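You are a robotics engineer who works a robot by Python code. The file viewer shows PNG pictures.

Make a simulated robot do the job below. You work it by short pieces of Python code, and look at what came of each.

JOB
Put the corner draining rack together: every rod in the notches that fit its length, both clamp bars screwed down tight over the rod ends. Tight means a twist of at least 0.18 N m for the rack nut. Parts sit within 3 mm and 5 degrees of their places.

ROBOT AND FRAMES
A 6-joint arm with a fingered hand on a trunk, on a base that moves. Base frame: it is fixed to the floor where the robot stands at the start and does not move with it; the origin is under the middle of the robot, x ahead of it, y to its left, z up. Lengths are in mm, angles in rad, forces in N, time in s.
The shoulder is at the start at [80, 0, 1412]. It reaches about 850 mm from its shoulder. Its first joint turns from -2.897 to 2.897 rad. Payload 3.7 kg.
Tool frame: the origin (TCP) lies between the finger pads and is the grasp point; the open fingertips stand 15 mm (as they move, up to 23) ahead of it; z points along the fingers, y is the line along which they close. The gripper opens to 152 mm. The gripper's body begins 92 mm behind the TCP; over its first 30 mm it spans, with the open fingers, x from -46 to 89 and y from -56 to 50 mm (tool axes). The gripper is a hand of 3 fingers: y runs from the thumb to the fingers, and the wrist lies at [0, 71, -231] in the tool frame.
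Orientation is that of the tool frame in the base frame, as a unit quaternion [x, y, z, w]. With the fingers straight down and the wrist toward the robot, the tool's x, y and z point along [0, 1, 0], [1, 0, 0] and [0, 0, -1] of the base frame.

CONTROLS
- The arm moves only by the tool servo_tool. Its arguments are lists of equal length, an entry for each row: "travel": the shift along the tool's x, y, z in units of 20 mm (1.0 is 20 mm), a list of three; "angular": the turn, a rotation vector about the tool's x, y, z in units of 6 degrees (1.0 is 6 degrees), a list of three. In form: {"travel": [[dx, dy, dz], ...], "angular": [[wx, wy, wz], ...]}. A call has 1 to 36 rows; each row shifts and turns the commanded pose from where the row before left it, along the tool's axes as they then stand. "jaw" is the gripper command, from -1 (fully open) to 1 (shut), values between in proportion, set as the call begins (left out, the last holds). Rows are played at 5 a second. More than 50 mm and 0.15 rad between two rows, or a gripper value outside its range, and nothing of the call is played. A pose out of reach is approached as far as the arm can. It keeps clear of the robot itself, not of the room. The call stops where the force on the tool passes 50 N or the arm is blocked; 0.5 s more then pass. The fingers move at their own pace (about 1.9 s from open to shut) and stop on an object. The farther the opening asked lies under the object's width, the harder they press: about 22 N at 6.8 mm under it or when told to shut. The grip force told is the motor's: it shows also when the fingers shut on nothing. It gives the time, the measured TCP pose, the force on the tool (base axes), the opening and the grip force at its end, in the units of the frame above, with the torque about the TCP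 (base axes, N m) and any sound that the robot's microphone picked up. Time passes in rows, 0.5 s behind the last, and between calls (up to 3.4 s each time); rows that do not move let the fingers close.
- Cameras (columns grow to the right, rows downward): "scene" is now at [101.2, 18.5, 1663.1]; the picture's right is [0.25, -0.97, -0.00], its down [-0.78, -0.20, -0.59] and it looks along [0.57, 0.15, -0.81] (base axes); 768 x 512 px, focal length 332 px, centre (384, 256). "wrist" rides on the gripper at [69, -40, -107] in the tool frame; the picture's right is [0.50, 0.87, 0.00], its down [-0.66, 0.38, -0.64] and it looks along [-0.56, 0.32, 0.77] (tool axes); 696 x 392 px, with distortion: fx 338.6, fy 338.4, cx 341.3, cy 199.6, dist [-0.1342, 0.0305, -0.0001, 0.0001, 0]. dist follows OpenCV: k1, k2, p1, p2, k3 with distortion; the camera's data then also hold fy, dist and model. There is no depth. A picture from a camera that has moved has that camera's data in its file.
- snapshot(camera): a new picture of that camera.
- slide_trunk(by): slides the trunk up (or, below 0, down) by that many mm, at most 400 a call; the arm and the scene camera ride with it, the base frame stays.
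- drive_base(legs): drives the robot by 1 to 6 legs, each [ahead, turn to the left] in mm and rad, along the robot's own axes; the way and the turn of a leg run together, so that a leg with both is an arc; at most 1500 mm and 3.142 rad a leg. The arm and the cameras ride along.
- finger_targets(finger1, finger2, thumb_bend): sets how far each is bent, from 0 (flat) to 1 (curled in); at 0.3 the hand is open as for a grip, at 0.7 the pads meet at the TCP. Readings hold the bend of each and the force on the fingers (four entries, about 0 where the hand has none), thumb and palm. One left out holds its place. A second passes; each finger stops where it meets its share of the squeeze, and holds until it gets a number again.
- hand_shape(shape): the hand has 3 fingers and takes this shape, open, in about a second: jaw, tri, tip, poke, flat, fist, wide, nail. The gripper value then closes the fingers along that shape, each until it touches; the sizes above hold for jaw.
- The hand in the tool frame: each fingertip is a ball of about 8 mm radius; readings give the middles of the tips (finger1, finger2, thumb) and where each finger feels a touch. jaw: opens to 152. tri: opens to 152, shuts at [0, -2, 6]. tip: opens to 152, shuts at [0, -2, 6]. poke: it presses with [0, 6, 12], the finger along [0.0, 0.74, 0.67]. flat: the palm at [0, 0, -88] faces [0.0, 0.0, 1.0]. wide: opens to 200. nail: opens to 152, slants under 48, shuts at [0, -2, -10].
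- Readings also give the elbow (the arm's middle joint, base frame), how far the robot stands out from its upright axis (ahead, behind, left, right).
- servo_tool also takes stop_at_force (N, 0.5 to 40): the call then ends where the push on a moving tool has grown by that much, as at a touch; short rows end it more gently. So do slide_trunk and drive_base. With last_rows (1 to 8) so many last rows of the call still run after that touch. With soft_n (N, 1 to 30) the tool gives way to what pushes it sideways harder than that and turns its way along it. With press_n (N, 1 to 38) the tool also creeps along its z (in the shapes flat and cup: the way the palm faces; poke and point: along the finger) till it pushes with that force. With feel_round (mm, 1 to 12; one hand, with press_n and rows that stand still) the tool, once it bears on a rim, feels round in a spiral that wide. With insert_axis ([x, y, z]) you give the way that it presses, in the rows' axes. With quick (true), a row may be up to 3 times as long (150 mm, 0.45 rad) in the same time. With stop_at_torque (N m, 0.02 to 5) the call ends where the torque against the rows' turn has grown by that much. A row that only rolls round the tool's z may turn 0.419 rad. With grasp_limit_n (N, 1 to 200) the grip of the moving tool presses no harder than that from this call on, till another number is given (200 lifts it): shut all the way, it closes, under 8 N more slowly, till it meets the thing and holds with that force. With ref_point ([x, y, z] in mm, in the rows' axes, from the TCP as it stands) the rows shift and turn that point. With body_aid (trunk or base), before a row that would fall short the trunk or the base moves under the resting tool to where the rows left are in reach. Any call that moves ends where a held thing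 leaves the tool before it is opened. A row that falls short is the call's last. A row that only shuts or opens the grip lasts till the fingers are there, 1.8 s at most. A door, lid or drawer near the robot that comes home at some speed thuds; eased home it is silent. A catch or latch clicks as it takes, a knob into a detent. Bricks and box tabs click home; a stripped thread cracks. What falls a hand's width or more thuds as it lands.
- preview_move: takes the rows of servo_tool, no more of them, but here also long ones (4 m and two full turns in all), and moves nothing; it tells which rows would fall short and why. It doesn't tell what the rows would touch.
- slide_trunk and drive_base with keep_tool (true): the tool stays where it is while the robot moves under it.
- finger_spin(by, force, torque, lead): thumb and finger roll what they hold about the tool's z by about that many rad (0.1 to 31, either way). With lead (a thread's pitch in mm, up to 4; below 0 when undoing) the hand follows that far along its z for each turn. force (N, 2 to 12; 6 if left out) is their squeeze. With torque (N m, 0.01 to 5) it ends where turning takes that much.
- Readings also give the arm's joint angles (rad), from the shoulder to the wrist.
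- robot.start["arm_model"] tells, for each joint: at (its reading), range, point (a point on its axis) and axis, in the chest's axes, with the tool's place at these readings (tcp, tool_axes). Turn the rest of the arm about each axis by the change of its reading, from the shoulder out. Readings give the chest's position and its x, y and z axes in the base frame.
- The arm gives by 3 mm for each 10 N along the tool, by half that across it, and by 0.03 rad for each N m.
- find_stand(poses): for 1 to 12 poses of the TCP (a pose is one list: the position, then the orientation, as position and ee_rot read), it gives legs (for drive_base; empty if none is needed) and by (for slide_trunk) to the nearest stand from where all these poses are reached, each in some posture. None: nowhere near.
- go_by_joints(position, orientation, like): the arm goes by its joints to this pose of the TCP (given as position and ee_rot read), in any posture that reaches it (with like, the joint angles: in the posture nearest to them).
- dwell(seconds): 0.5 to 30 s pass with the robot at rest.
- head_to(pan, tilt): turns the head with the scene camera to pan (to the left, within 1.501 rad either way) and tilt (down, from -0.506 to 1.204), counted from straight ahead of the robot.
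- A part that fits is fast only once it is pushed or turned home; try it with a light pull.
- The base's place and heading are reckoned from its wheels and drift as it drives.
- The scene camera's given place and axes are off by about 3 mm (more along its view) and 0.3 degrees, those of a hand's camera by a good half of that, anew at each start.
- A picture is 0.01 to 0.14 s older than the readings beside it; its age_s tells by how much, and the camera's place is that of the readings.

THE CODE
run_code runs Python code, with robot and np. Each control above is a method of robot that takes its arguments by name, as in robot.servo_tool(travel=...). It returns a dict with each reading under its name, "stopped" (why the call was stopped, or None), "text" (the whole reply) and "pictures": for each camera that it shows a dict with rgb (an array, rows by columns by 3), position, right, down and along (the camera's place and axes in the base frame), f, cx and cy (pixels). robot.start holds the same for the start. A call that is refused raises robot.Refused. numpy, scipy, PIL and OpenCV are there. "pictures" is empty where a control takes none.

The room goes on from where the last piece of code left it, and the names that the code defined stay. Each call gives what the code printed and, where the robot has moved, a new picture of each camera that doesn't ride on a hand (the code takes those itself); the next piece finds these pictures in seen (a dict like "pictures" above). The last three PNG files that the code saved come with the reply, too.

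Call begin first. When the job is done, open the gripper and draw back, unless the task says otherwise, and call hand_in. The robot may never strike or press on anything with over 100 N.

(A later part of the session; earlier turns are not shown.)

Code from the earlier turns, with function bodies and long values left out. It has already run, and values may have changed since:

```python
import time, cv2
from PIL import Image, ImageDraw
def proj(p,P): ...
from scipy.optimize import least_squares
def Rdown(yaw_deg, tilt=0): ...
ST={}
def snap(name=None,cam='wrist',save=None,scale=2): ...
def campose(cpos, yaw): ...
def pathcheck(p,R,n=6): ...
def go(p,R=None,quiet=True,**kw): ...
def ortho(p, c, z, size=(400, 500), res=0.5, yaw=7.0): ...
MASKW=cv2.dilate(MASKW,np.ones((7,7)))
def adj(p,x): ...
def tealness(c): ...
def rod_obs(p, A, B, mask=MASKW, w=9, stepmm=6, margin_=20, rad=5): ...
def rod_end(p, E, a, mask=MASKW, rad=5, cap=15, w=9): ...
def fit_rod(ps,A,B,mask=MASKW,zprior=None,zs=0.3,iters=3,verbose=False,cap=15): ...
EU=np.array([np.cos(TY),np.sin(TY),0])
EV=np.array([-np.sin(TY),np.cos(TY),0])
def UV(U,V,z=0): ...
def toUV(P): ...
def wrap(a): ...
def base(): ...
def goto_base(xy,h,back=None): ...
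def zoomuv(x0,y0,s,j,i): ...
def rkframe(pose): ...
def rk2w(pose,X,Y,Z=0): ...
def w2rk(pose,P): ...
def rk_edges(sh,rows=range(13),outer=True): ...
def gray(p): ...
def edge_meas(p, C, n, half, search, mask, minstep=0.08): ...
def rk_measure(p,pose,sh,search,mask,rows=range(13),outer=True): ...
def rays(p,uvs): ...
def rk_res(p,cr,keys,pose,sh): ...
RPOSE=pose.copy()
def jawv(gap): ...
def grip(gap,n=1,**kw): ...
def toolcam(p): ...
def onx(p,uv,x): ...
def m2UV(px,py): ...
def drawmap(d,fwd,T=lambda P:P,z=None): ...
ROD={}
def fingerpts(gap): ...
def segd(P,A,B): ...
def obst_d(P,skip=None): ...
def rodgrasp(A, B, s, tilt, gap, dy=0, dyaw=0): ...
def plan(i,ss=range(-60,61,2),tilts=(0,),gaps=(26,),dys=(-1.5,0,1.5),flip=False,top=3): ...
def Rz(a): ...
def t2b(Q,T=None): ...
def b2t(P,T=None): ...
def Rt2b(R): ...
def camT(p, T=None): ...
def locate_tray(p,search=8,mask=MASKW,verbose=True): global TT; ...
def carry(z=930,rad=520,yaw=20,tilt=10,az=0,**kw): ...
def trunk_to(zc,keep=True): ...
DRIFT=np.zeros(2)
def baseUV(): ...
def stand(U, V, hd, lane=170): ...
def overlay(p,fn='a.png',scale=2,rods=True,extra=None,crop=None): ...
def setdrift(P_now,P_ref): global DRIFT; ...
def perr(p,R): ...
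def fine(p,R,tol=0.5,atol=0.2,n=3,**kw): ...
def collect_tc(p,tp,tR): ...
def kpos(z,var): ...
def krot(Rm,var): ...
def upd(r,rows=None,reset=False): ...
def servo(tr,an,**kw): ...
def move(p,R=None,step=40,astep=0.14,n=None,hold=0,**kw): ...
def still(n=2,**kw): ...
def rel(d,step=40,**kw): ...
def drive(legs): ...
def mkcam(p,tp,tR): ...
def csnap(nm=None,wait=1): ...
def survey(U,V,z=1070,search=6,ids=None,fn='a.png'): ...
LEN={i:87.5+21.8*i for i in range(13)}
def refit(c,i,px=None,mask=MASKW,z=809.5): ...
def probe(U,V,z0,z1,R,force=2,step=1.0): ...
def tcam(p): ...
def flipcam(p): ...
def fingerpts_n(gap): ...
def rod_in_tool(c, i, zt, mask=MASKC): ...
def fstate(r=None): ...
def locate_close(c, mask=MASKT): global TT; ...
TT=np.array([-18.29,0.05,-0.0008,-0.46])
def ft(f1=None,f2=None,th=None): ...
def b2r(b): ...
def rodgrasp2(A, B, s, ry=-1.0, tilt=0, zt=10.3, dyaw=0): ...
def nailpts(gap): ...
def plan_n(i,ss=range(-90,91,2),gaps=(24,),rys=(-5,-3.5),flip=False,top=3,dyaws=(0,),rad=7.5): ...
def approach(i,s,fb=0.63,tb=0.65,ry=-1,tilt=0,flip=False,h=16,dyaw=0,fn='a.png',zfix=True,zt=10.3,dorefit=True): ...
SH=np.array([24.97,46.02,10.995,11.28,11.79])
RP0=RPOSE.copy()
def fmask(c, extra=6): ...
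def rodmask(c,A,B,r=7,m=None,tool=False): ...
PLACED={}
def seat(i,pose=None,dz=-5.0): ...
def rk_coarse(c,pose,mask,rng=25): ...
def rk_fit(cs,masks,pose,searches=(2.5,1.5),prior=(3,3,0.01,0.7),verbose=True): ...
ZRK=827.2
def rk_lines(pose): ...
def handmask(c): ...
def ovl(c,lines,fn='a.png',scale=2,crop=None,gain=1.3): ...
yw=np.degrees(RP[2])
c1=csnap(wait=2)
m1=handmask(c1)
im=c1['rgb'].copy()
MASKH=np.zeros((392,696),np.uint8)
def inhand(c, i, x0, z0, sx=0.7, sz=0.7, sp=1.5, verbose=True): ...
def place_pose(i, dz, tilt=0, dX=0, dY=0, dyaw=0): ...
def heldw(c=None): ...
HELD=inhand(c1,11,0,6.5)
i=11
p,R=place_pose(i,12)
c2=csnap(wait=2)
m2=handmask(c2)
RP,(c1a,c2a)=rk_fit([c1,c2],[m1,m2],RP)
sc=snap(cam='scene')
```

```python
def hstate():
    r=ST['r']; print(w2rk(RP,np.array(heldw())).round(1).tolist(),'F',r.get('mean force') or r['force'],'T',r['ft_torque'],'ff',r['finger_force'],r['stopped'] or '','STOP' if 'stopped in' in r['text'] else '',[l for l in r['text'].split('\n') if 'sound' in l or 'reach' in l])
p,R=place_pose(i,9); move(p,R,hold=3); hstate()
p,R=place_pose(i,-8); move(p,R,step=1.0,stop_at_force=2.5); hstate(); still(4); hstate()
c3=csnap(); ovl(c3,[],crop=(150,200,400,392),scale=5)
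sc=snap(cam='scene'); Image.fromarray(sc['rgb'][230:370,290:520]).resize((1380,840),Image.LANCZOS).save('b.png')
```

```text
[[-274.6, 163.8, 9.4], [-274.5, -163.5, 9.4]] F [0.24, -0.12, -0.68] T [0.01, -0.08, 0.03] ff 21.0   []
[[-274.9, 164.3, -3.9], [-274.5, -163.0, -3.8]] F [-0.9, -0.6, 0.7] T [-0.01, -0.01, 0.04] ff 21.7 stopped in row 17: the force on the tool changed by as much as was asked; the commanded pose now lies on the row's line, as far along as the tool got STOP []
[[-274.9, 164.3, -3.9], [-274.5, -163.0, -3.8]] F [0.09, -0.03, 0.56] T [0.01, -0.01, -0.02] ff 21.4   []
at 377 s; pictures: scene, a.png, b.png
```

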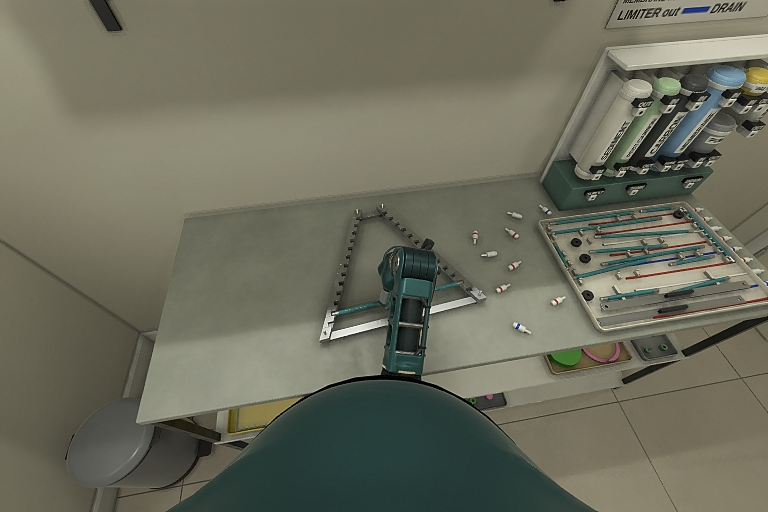

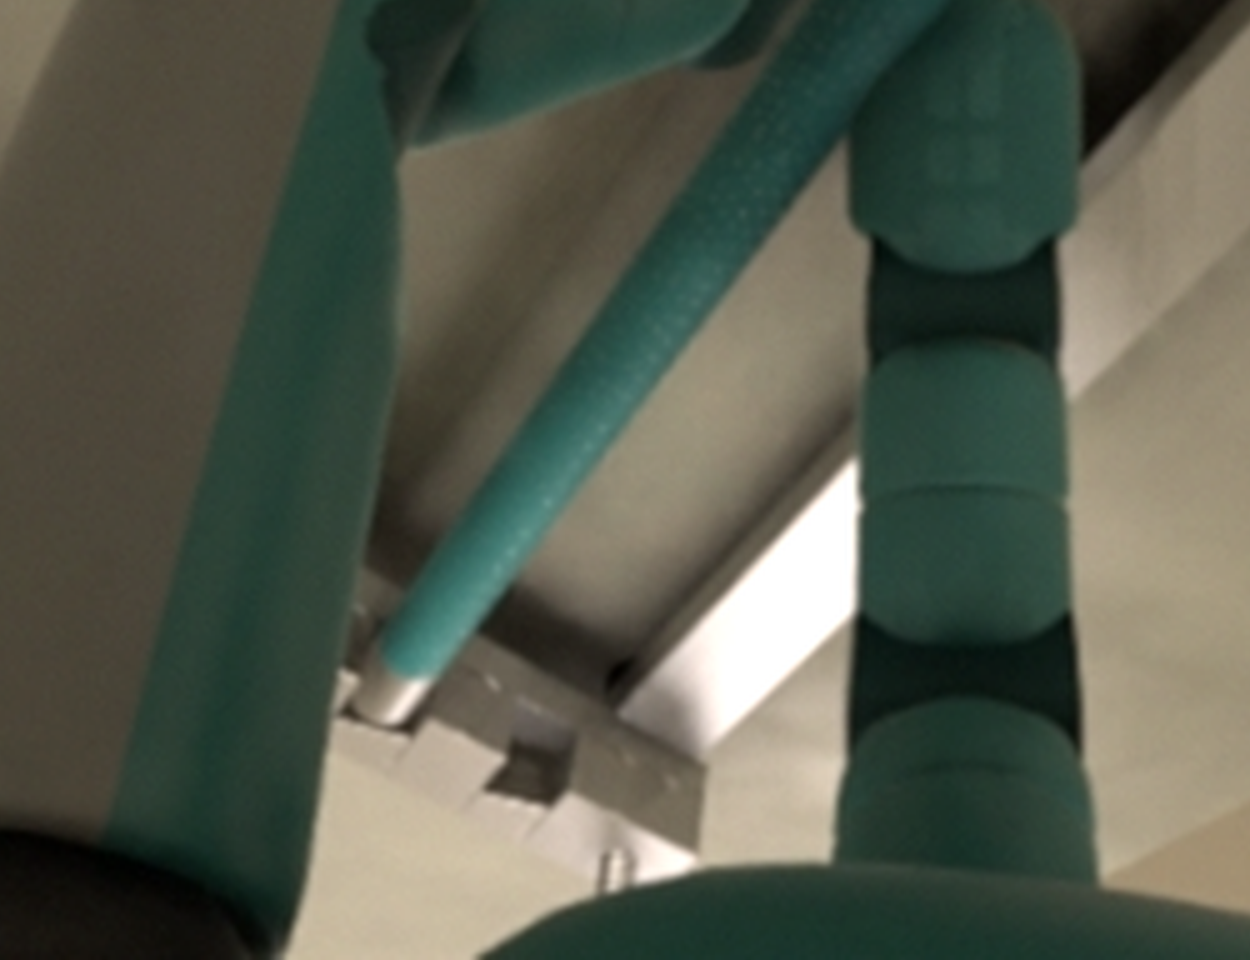

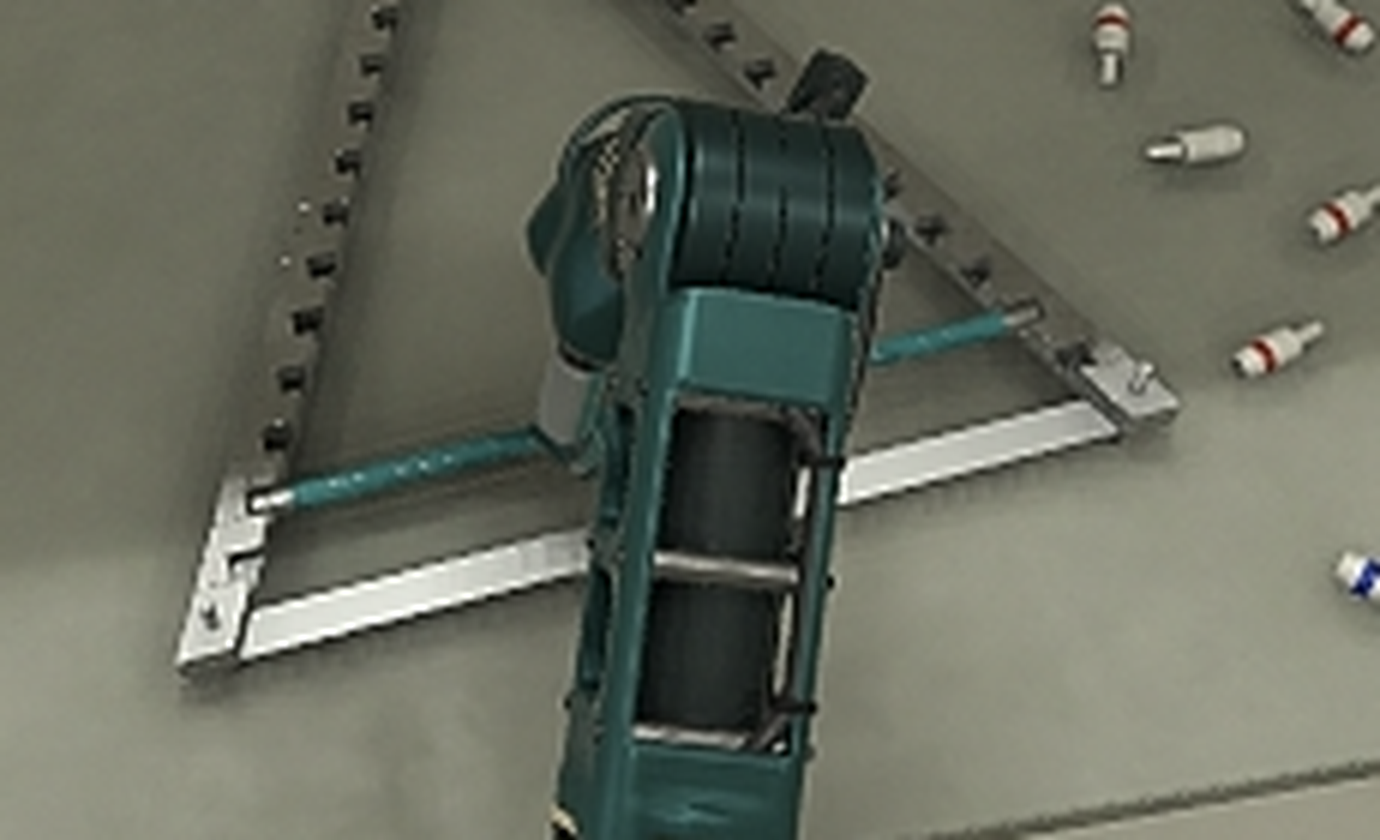

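```python
ft(th=0.65); fstate(); still(2); fstate()
o,ex,ey=rkframe(RP)
rel(-ex*1.5+[0,0,1]); rel([0,0,20],step=5); rel([0,0,60]); HELD=None; PLACED[11]=True; del ROD[11]
def rack_check(X=-200,h=260,fn='a.png',ids=None):
    if ST['r']['shape']!='wide': upd(robot.hand_shape(shape='wide'))
    global RP
    p,R=campose(rk2w(RP,X,0,h),np.degrees(RP[2])-5); go(p,R); c=csnap(wait=2)
    RP,(ca,)=rk_fit([c],[MASKW],RP)
    for i in (ids or sorted(PLACED)):
        A,B=seat(i,dz=-3.9); f=fit_rod([ca],A,B,zprior=RP[3]-3.9)
        if f: print(i,'want X',round(-i*SH[0],1),w2rk(RP,f['A']).round(1),w2rk(RP,f['B']).round(1),f['na'],f['nb'],'L',round(f['L'],1),'w',round(f['w'],2))
    if fn: ovl(ca,[],fn)
    return ca
c=rack_check(-260,300)
setdrift(np.r_[RP[:2],0],np.r_[RP0[:2],0]); print(DRIFT)
```

```text
z 829.4 F [-2.78, -0.68, -0.1] T [-0.01, 0.01, 0.01] gap 17.5 ff 2.6 [2.7, 1.9, 0.0, 0.0, 0.1, 0.1] [[16.6, 9.1, 6.2], [-17.4, 10.1, 5.5], [0.6, -18.3, 5.0]] [[17.2, 3.4, 4.9], [-17.3, 3.6, 6.4], None]  []
z 829.6 F [-4.68, -1.36, 0.35] T [0.01, 0.04, 0.03] gap 17.4 ff 2.4 [2.7, 2.0, 0.0, 0.0, 0.0, 0.1] [[16.6, 9.1, 6.2], [-17.4, 10.1, 5.5], [0.6, -18.3, 5.0]] [[16.9, 1.9, 5.4], [-16.6, 3.0, 6.3], None]  []
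rack [856.4583, 699.5341, 0.2191, 826.8742] d [0.125, 0.728, 0.0, 0.157] [57] res 0.09
11 want X -274.7 [-273.8  164.    -3.9] [-273.7 -164.4   -3.9] 1 1 L 328.4 w 10.3
[-17.41613857  -7.55149399]
at 384 s; pictures: scene, a.png
```

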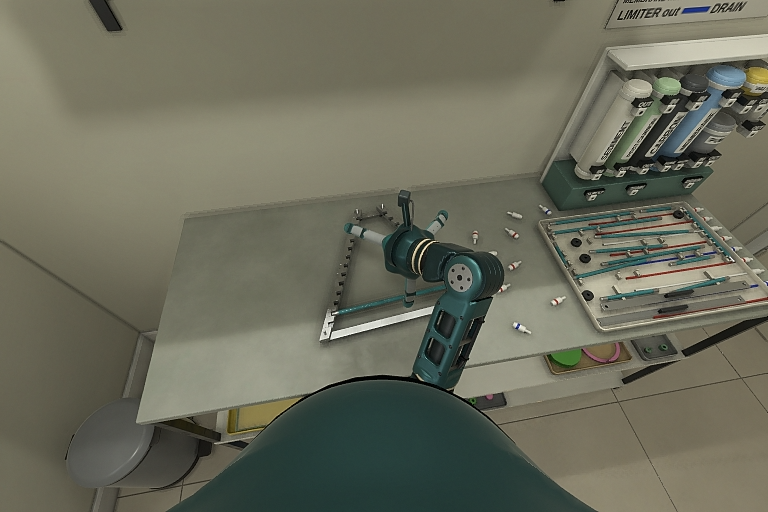

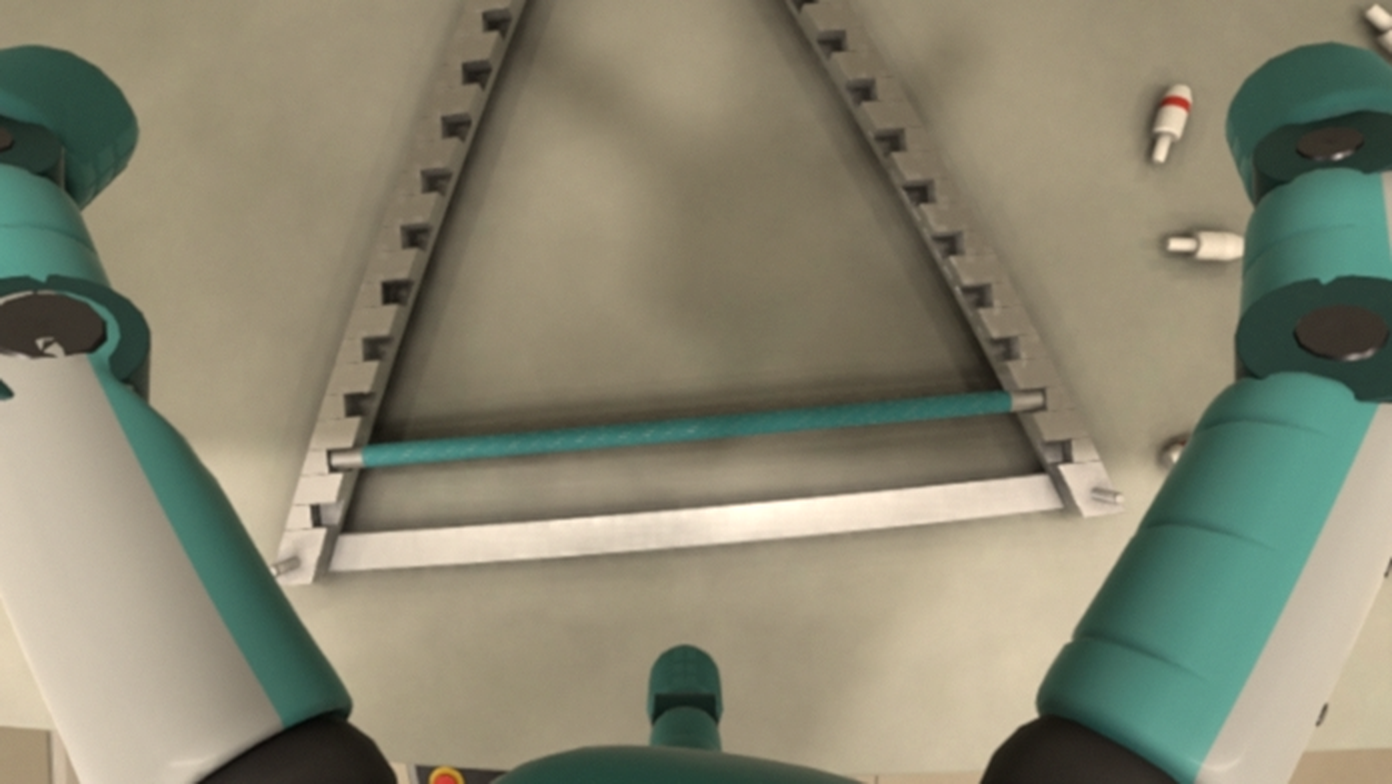

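```python
R=Rdown(np.degrees(RP[2])+5)
go(rk2w(RP,-180,0,60),R); upd(robot.hand_shape(shape='tip')); grip(24); still(2)
def probe2(z0,R,X=-180):
    go(rk2w(RP,X,0,z0-RP[3]),R,step=15); still(1)
    r=rel([0,0,-22],step=1,stop_at_force=2)
    for k in range(3):
        r=rel([0,0,-1],hold=3); print(ST['p'][2].round(1),r['position'][2],r.get('mean force'),r['finger forces'],r['fingertips'],r.get('touch'))
    c=csnap(); rel([0,0,25],step=10); return c
probe2(828,R)
upd(robot.hand_shape(shape='nail')); grip(24); still(3)
c=probe2(815,R); ovl(c,[])
grip(56); still(3); probe2(822,R)
```

```text
814.2 814.5 [0.34, -0.38, 1.91] [1.2, 0.0, 0.0, 0.0, 0.8, 0.0] [[17.7, 10.0, 5.9], [-16.8, 9.7, 5.7], [0.4, -20.2, 6.7]] [[16.2, 10.3, 15.4], None, [1.9, -22.1, 17.1]]
813.7 814.4 [0.58, -0.26, 4.63] [4.3, 0.1, 0.0, 0.1, 0.4, 0.1] [[17.1, 10.6, 5.8], [-16.8, 9.7, 5.7], [0.2, -21.0, 6.2]] [[14.4, 9.2, 15.2], None, [1.1, -21.9, 14.7]]
813.5 814.7 [0.08, 0.13, 5.92] [5.0, 0.0, 0.0, 0.0, 0.9, 0.0] [[17.1, 10.6, 5.8], [-16.8, 9.7, 5.7], [-0.2, -20.5, 5.3]] [[16.1, 10.1, 16.2], None, [0.5, -20.9, 15.8]]
798.6 799.1 [0.39, 0.04, 2.32] [0.7, 0.1, 0.1, 0.1, 1.9, 0.1] [[16.9, 9.6, -10.1], [-17.6, 10.3, -9.5], [0.1, -19.7, -9.9]] [[16.9, 9.8, -1.4], None, [0.9, -19.5, -1.4]]
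798.2 799.0 [-0.18, 0.21, 4.09] [1.5, 0.0, 0.1, 0.1, 2.3, 0.1] [[16.9, 9.6, -10.1], [-17.6, 10.3, -9.5], [0.1, -19.7, -9.9]] [[16.3, 9.7, -2.4], None, [1.2, -18.9, -1.9]]
797.8 798.8 [-0.67, 0.17, 5.83] [2.3, 2.1, 0.1, 0.0, 1.8, 0.0] [[16.9, 9.6, -10.1], [-16.7, 10.3, -10.1], [0.1, -19.7, -9.9]] [[18.4, 10.1, -2.0], [-16.7, 9.6, -1.6], [-0.1, -19.7, -2.0]]
804.6 805.0 [-0.08, 0.09, 0.35] [0.0, 0.1, 0.1, 0.0, 0.0, 0.0] [[31.8, 18.6, -4.2], [-32.0, 18.3, -4.1], [0.0, -36.9, -4.7]] None
804.5 805.8 [0.42, 0.83, 2.53] [0.0, 0.4, 0.0, 0.0, 3.0, 0.0] [[31.8, 18.6, -4.2], [-31.8, 17.6, -4.9], [-0.2, -36.9, -4.7]] [None, [-28.7, 16.3, 5.4], [-1.4, -33.7, 4.9]]
804.4 805.7 [-0.72, 0.32, 5.67] [0.9, 1.4, 0.1, 0.0, 3.4, 0.1] [[31.8, 18.6, -4.2], [-31.8, 17.6, -4.9], [-0.2, -36.9, -4.7]] [[27.7, 19.8, 4.4], [-28.9, 17.5, 3.9], [-1.2, -34.7, 5.2]]
at 427 s; pictures: scene, a.png
```

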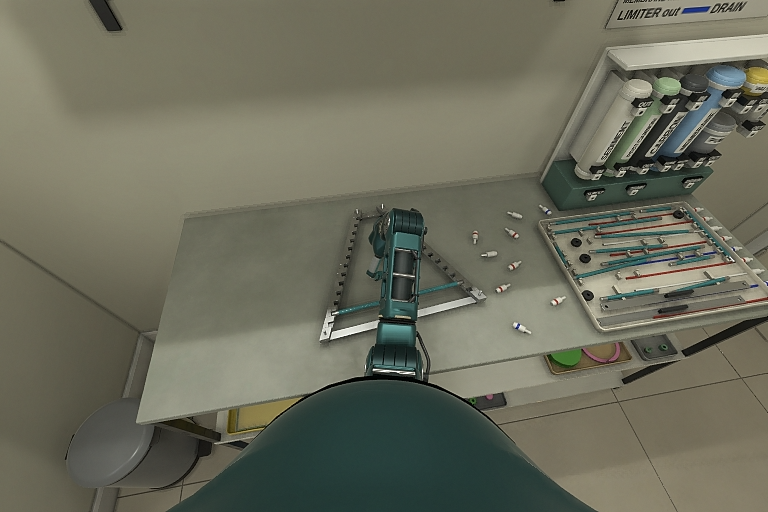

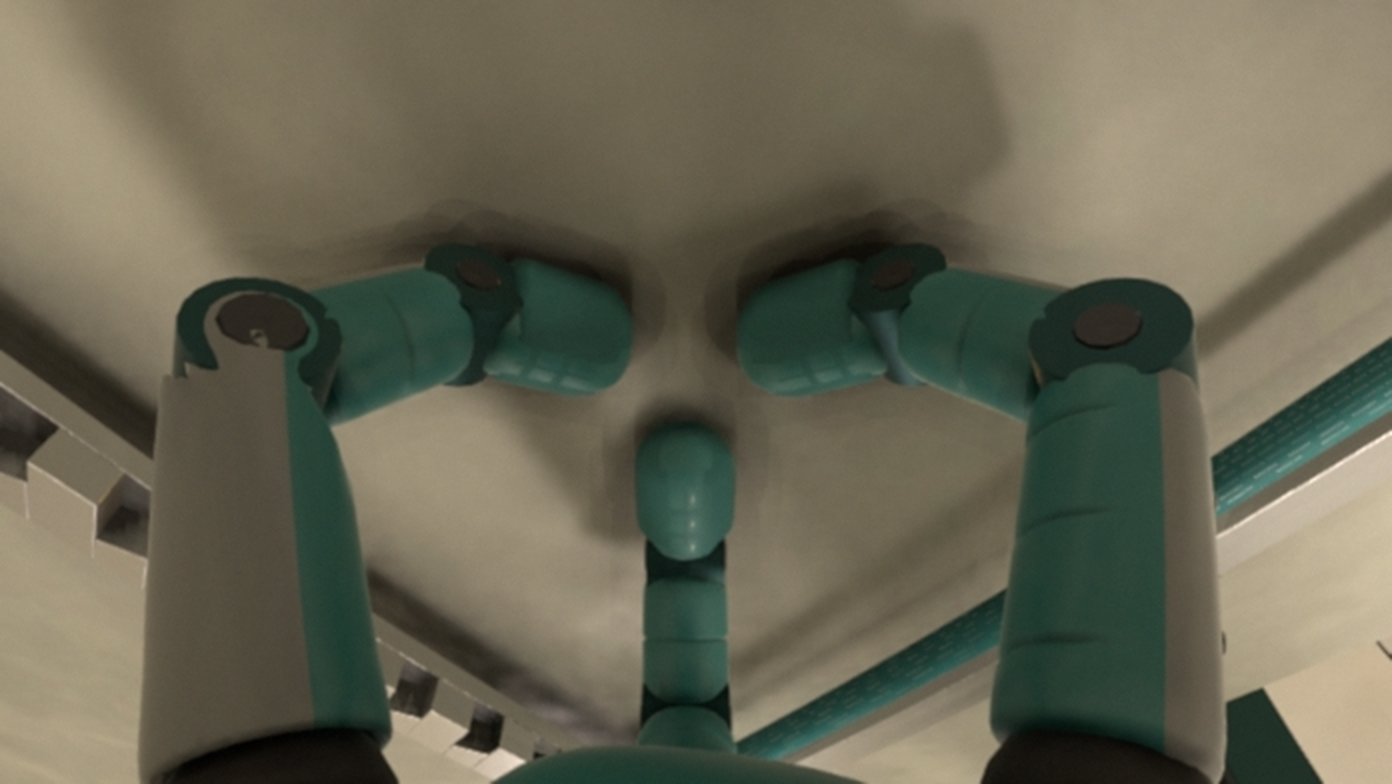

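```python
rel([0,0,15]); upd(robot.hand_shape(shape='tip')); grip(16); still(3)
go(rk2w(RP,-180,0,820-RP[3]),R,step=15)
r=rel([0,0,-10],step=1,stop_at_force=2); rel([0,0,-2],hold=3); fstate()
o,ex,ey=rkframe(RP)
for k in range(4):
    r=rel(ey*3,step=0.5); print(ST['p'].round(1),r['force'],r['finger forces']); r=still(4); print('   rest',r['mean force'])
rel([0,0,30],step=10)
```

```text
z 814.5 F [-0.83, 0.17, 3.65] T [-0.01, 0.01, 0.07] gap 16.3 ff 0.1 [1.0, 2.3, 0.1, 0.1, 0.2, 0.1] [[13.8, 7.7, 5.6], [-13.5, 7.4, 5.3], [0.0, -16.7, 5.5]] [[11.6, 7.2, 15.9], [-12.5, 6.2, 16.3], None]  []
[680.5 661.1 816.2] [-0.3, -1.4, 3.5] [0.0, 1.1, 0.1, 0.0, 2.0, 0.1]
   rest [0.18, -1.33, 3.17]
[680.1 664.3 816.3] [0.9, -0.5, 4.3] [0.1, 1.2, 0.1, 0.0, 2.8, 0.0]
   rest [0.77, -1.51, 3.79]
[679.3 667.7 815.8] [0.6, -1.3, 2.7] [0.0, 1.4, 0.0, 0.0, 2.5, 0.1]
   rest [0.63, -1.33, 3.98]
[678.4 671.  815.4] [-0.5, -2.0, 5.1] [0.0, 2.7, 0.0, 0.1, 2.1, 0.0]
   rest [0.36, -1.48, 4.0]
at 447 s; pictures: scene
```

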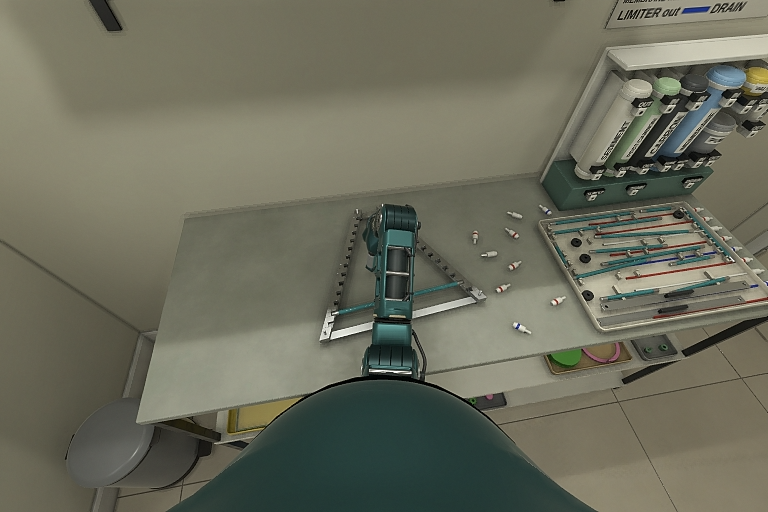

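```python
def to_tray(Vs,Us=205,hd=-0.3,look=(700,-130),fn='a.png'):
    global TT
    if ST['p'][2]<880: rel([0,0,890-ST['p'][2]])
    carry(); stand(Us,Vs,hd)
    d=DRIFT[0]*EU+DRIFT[1]*EV; TT[:2]=d[:2]
    return survey(look[0],look[1],search=25,fn=fn)
c=to_tray(-60,look=(680,-180))
for i in (2,4,3,10,7): refit(c,i)
```

```text
stand [207. -54.] -0.266
tray 18 / 20 [-3.74493e+01  2.80060e+00  8.60000e-03  9.22200e-01] res px 0.16
tray 21 / 21 [-3.75334e+01  2.68740e+00  9.30000e-03  1.06000e+00] res px 0.16
rod 2 [ 675.  -164.8  809.5] [ 679.3 -295.4  809.5] moved [0.2 0.3 0. ] [0.1 0.2 0. ] L 130.6 16 1 1 9.3
rod 4 [ 597.4 -110.3  809.5] [ 612.8 -284.   809.5] moved [-10.3  -0.5   0. ] [1.6 0.3 0. ] L 174.4 17 1 1 9.7
rod 3 not found
rod 10 [705.   11.2 809.5] [ 714.  -294.1  809.5] moved [ 0.1 -1.  -0. ] [ 0.2 -0.6 -0. ] L 305.4 42 1 1 9.3
rod 7 [677.6 116.3 809.5] [ 699.6 -122.8  809.5] moved [-0.  -0.8  0. ] [ 0.2 -0.8  0. ] L 240.9 14 0 1 9.7
at 467 s; pictures: scene, a.png
```

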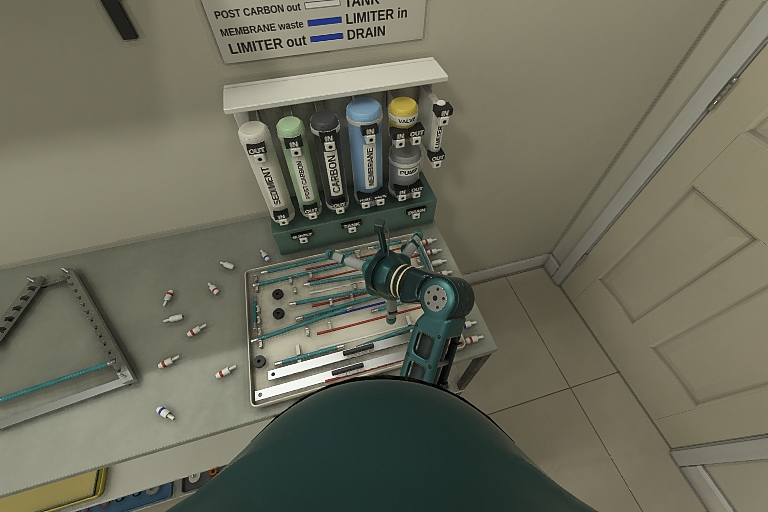

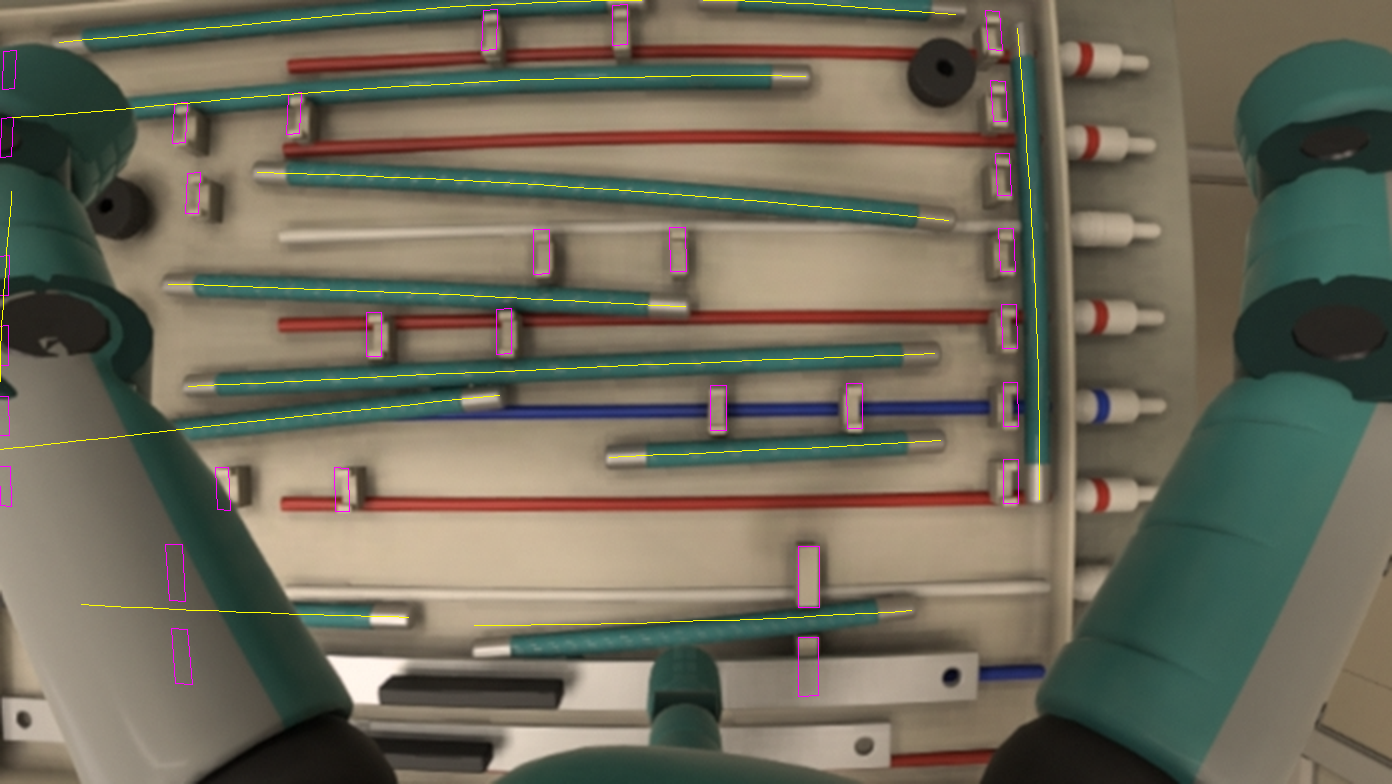

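```python
pg,Rg=approach(2,2,tb=0.65,zt=10.3,ry=-1.5,fn=None)
r=move(pg+[0,0,-3],Rg,step=1.5,stop_at_force=2); fstate()
rel([0,0,-1.5],hold=3); fstate()
ft(th=0.70); fstate(); still(3); fstate()
ft(th=0.72); fstate(); still(3); fstate()
c=csnap(); ovl(c,[])
```

```text
close fix 1 [0. 0. 0. 0.]
rod 2 not found
z 817.5 F [-0.2, 0.4, 2.5] T [0.02, 0.07, -0.03] gap 19.4 ff 1.2 [0.1, 1.3, 0.0, 0.0, 0.4, 0.1] [[18.8, 11.1, 5.9], [-18.6, 10.9, 5.6], [-0.1, -18.0, 6.1]] [None, [-18.2, 9.8, 16.5], [-0.3, -20.0, 15.7]]  []
z 817.0 F [-0.4, 0.19, 4.58] T [-0.02, 0.05, -0.04] gap 19.0 ff 2.2 [2.9, 1.3, 0.0, 0.0, 0.1, 0.0] [[18.8, 11.1, 5.9], [-17.8, 10.5, 6.2], [-0.1, -18.0, 6.1]] [[17.4, 9.9, 16.1], [-16.5, 10.3, 16.5], None]  []
z 819.3 F [1.3, 0.36, 4.76] T [0.04, -0.1, -0.05] gap 13.5 ff 2.9 [0.0, 0.0, 0.0, 0.0, 5.0, 0.1] [[18.8, 11.1, 5.9], [-19.0, 11.8, 5.6], [-0.3, -9.8, 6.5]] [None, None, [0.6, -11.7, 14.7]]  []
z 819.3 F [1.49, 0.02, 4.88] T [-0.02, -0.06, -0.02] gap 13.5 ff 2.5 [0.0, 0.1, 0.0, 0.0, 4.9, 0.0] [[18.8, 11.1, 5.9], [-19.0, 11.8, 5.6], [-0.3, -9.8, 6.5]] [None, None, [0.5, -11.6, 16.2]]  []
z 819.4 F [0.67, -0.31, 4.2] T [-0.03, 0.02, -0.04] gap 8.2 ff 2.6 [3.2, 1.2, 0.0, 0.0, 0.0, 0.0] [[18.2, 10.7, 6.5], [-18.2, 11.3, 5.5], [-0.2, -3.1, 2.3]] [[17.5, 9.6, 15.7], [-17.5, 10.0, 15.8], None]  []
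z 819.4 F [-0.09, -0.47, 4.04] T [-0.06, 0.06, -0.01] gap 8.3 ff 2.0 [3.0, 1.2, 0.0, 0.0, 0.0, 0.0] [[18.2, 10.7, 6.5], [-18.2, 11.3, 5.5], [-0.2, -3.1, 2.3]] [[16.9, 9.9, 16.3], [-17.3, 9.0, 16.2], None]  []
at 485 s; pictures: scene, a.png
```

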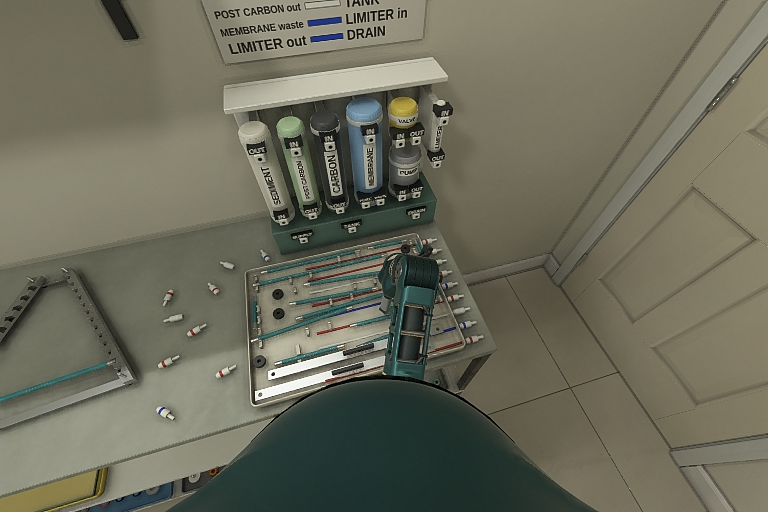

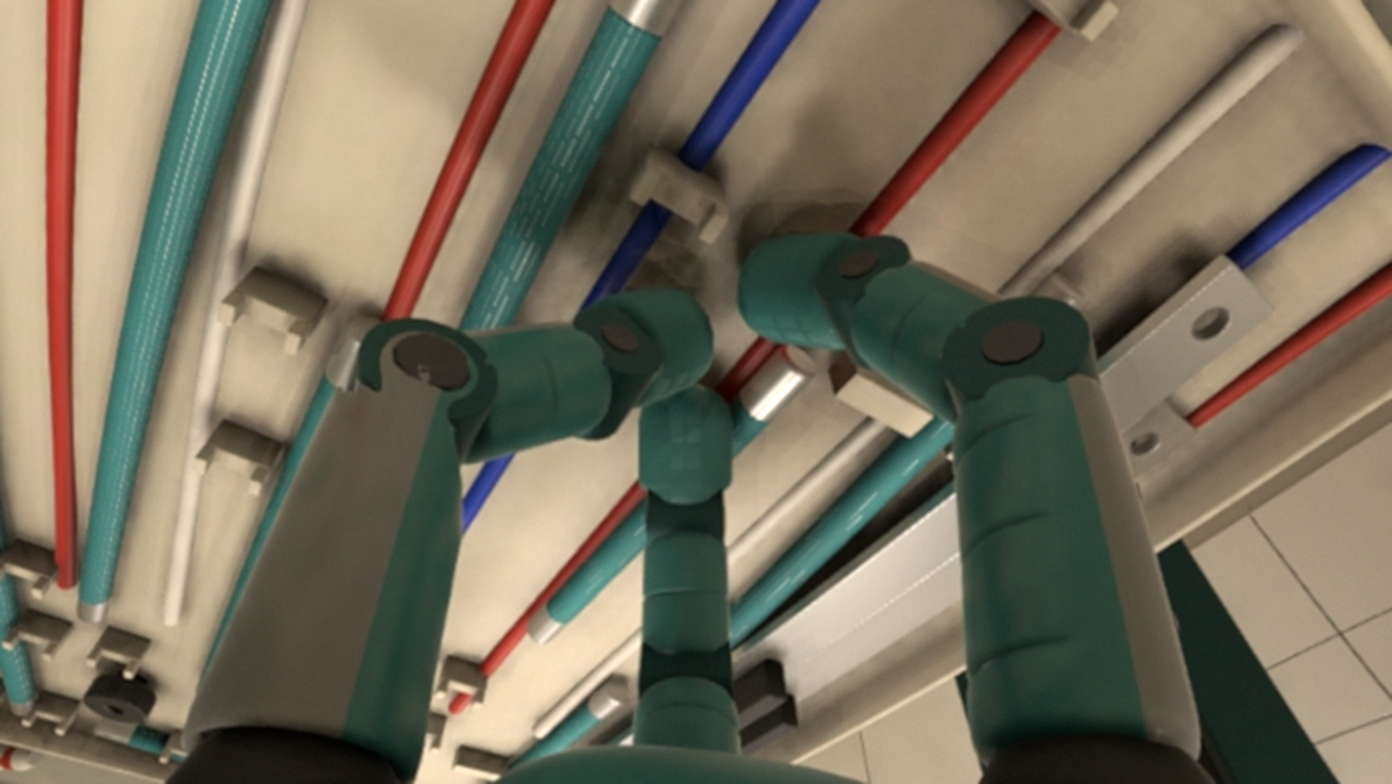

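```python
overlay(c); print(b2t(ST['p']),b2t(pg),TT,ST['r']['position'],ST['p'])
ft(th=0.65); rel([0,0,40],step=10)
c2=survey(680,-180,fn='b.png')
```

```text
[ 676.13269893 -232.6015226   819.09795028] [ 675.71267634 -232.15950133  819.80001651] [-3.75333552e+01  2.68735014e+00  9.26986038e-03  1.05998837e+00] [663.1, -145.0, 820.6] [ 663.24285548 -145.00023729  820.15793866]
tray 20 / 20 [-3.64673e+01  3.68620e+00  8.60000e-03  1.60400e-01] res px 0.17
at 492 s; pictures: scene, a.png, b.png
```

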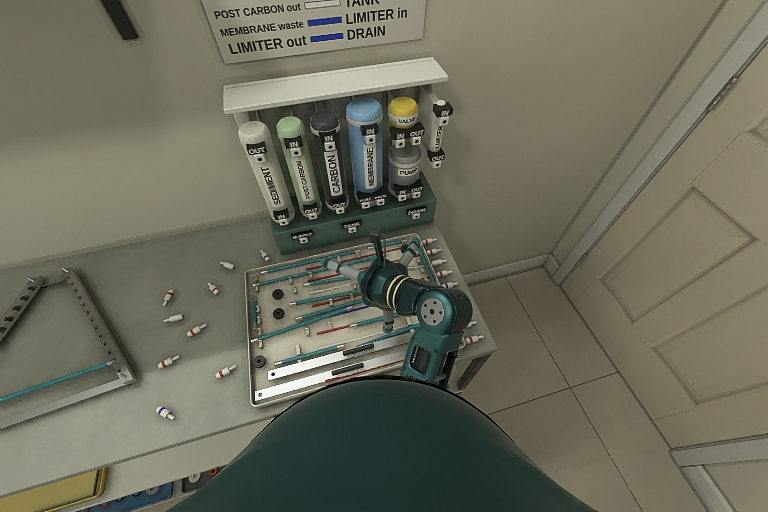

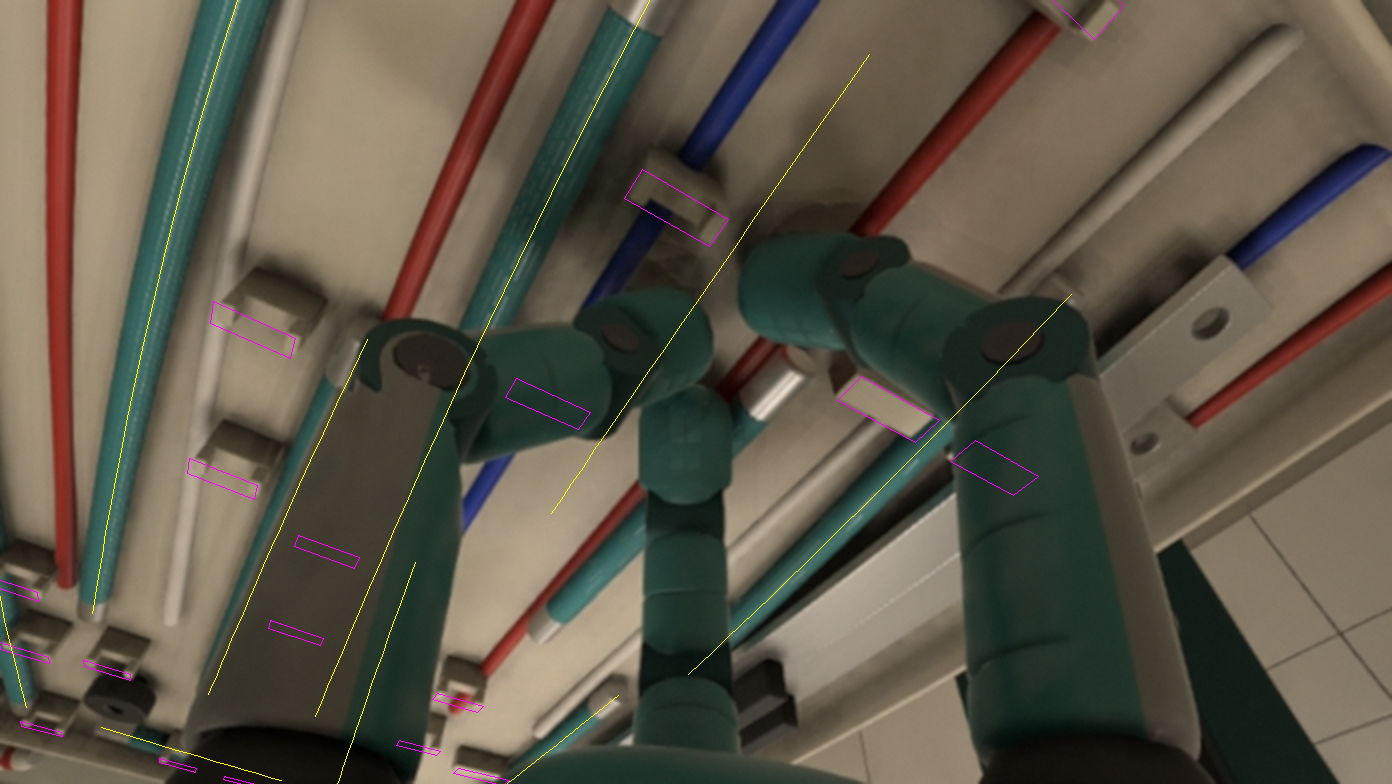

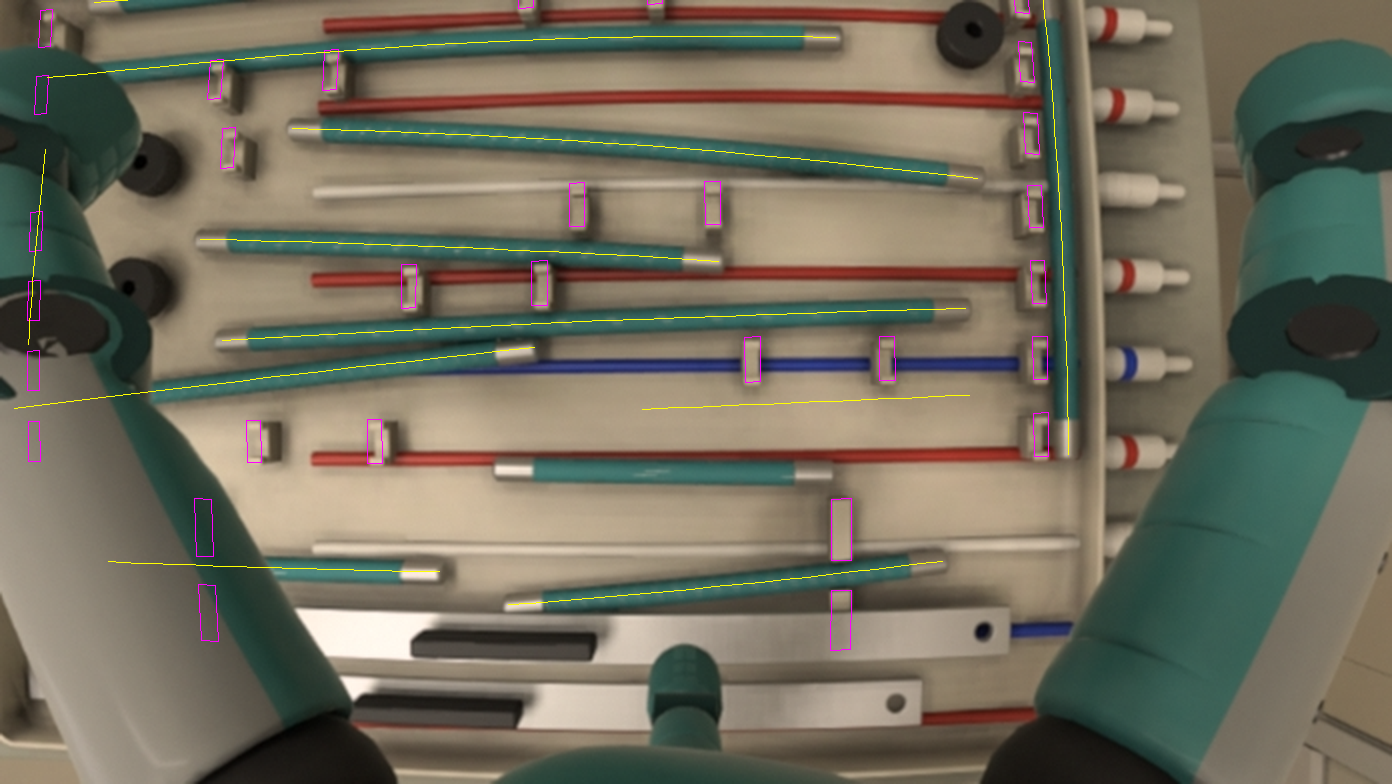

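```python
refit(c2,2,[(495,469),(833,474)]); refit(c2,4)
print(plan_n(2,top=3))
def zset(z=0.0):
    global TT
    TT[3]=z
def approach_n(i,s,gap=24,ry=-4,flip=False,h=16,dyaw=0,fn='a.png',dorefit=True):
    if ST['r']['shape']!='nail':
        if ST['p'][2]<860: rel([0,0,865-ST['p'][2]])
        upd(robot.hand_shape(shape='nail'))
    grip(gap); still(2)
    def target():
        A,B=[t2b(P) for P in (ROD[i][::-1] if flip else ROD[i])]
        return rodgrasp2(A,B,s,ry,0,dyaw=dyaw,zt=-6.5)
    pg,Rg=target()
    if np.linalg.norm((ST['p']-pg)[:2])>15 or ST['R'][2,2]>-0.98:
        zc=max(860,min(ST['p'][2],890))
        if ST['p'][2]<zc: rel([0,0,zc-ST['p'][2]])
        go([pg[0],pg[1],zc],Rg)
    go(pg+[0,0,h+8],Rg); c=csnap(wait=2)
    if fn: overlay(c,fn)
    return pg,Rg,c
pg,Rg,c=approach_n(2,0)
print(b2t(pg),ST['r']['fingertips'])
```

```text
rod 2 [ 651.8 -107.5  809.5] [ 649.  -237.9  809.5] moved [-23.1  57.3  -0. ] [-30.3  57.4  -0. ] L 130.5 11 1 1 8.6
rod 4 [ 597.  -110.5  809.5] [ 612.7 -284.   809.5] moved [-0.4 -0.1 -0. ] [-0.2 -0.  -0. ] L 174.3 23 1 1 9.6
[(2.0, 0.0, 24.0, -3.5, 0.0, 8.8), (2.0, 0.0, 24.0, -5.0, 0.0, 7.5), (1.96, 2.0, 24.0, -3.5, 0.0, 8.6)]
[ 646.43483803 -172.62877104  803.00000474] [[17.3, 10.2, -9.5], [-17.7, 10.8, -10.8], [0.2, -21.2, -10.0]]
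at 500 s; pictures: scene, a.png
```

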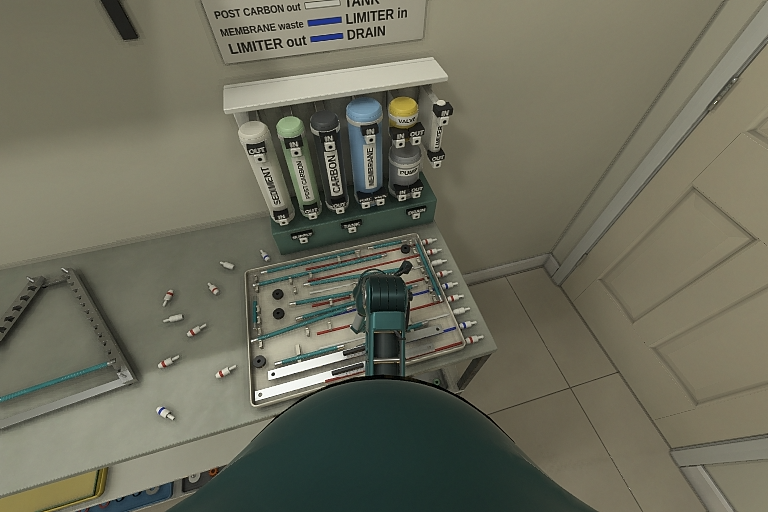

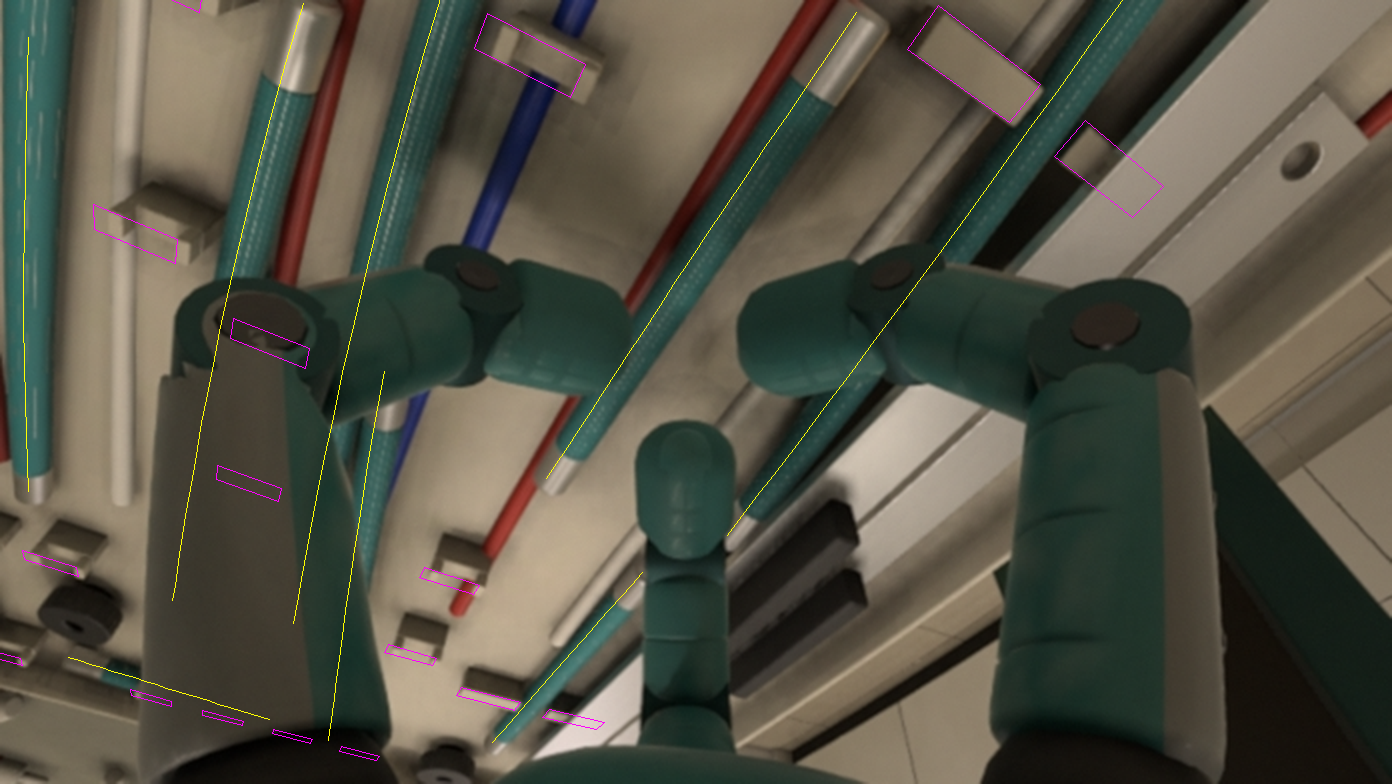

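```python
pg=pg+Rg@[0,1.0,0]
move(pg+[0,0,14],Rg,step=8); move(pg+[0,0,4],Rg,step=3,stop_at_force=3); fstate()
still(8,press_n=3); fstate(); c0=csnap(wait=0)
still(8,press_n=3,jaw=1,grasp_limit_n=5); fstate(); c1=csnap(wait=0)
Image.fromarray(np.vstack([c0['rgb'],c1['rgb']])).resize((1392,1568),Image.LANCZOS).save('a.png')
```

```text
z 806.6 F [-0.2, -0.3, 0.5] T [-0.01, 0.0, -0.04] gap 23.3 ff 0.0 [0.1, 0.0, 0.0, 0.0, 0.1, 0.0] [[17.3, 10.2, -9.5], [-17.7, 10.8, -10.8], [0.2, -21.2, -10.0]] None  []
z 800.9 F [-0.11, 0.17, 1.75] T [0.01, -0.02, -0.01] gap 23.8 ff 0.0 [0.8, 0.8, 0.0, 0.0, 0.7, 0.0] [[17.3, 10.2, -9.5], [-17.7, 10.8, -10.8], [-0.1, -20.0, -10.6]] [[17.2, 10.1, -2.2], [-17.3, 9.5, -1.9], [0.8, -19.8, -2.0]]  []
z 801.1 F [-0.44, 0.26, 3.65] T [0.04, -0.02, -0.01] gap 8.6 ff 5.5 [5.6, 5.5, 0.0, 0.0, 6.3, 0.0] [[6.7, 3.6, -10.4], [-8.2, 4.7, -9.5], [0.8, -17.6, -10.0]] [[2.8, 1.8, -6.5], [-3.1, 1.3, -5.3], [0.1, -12.0, -7.2]]  []
at 505 s; pictures: scene, a.png
```

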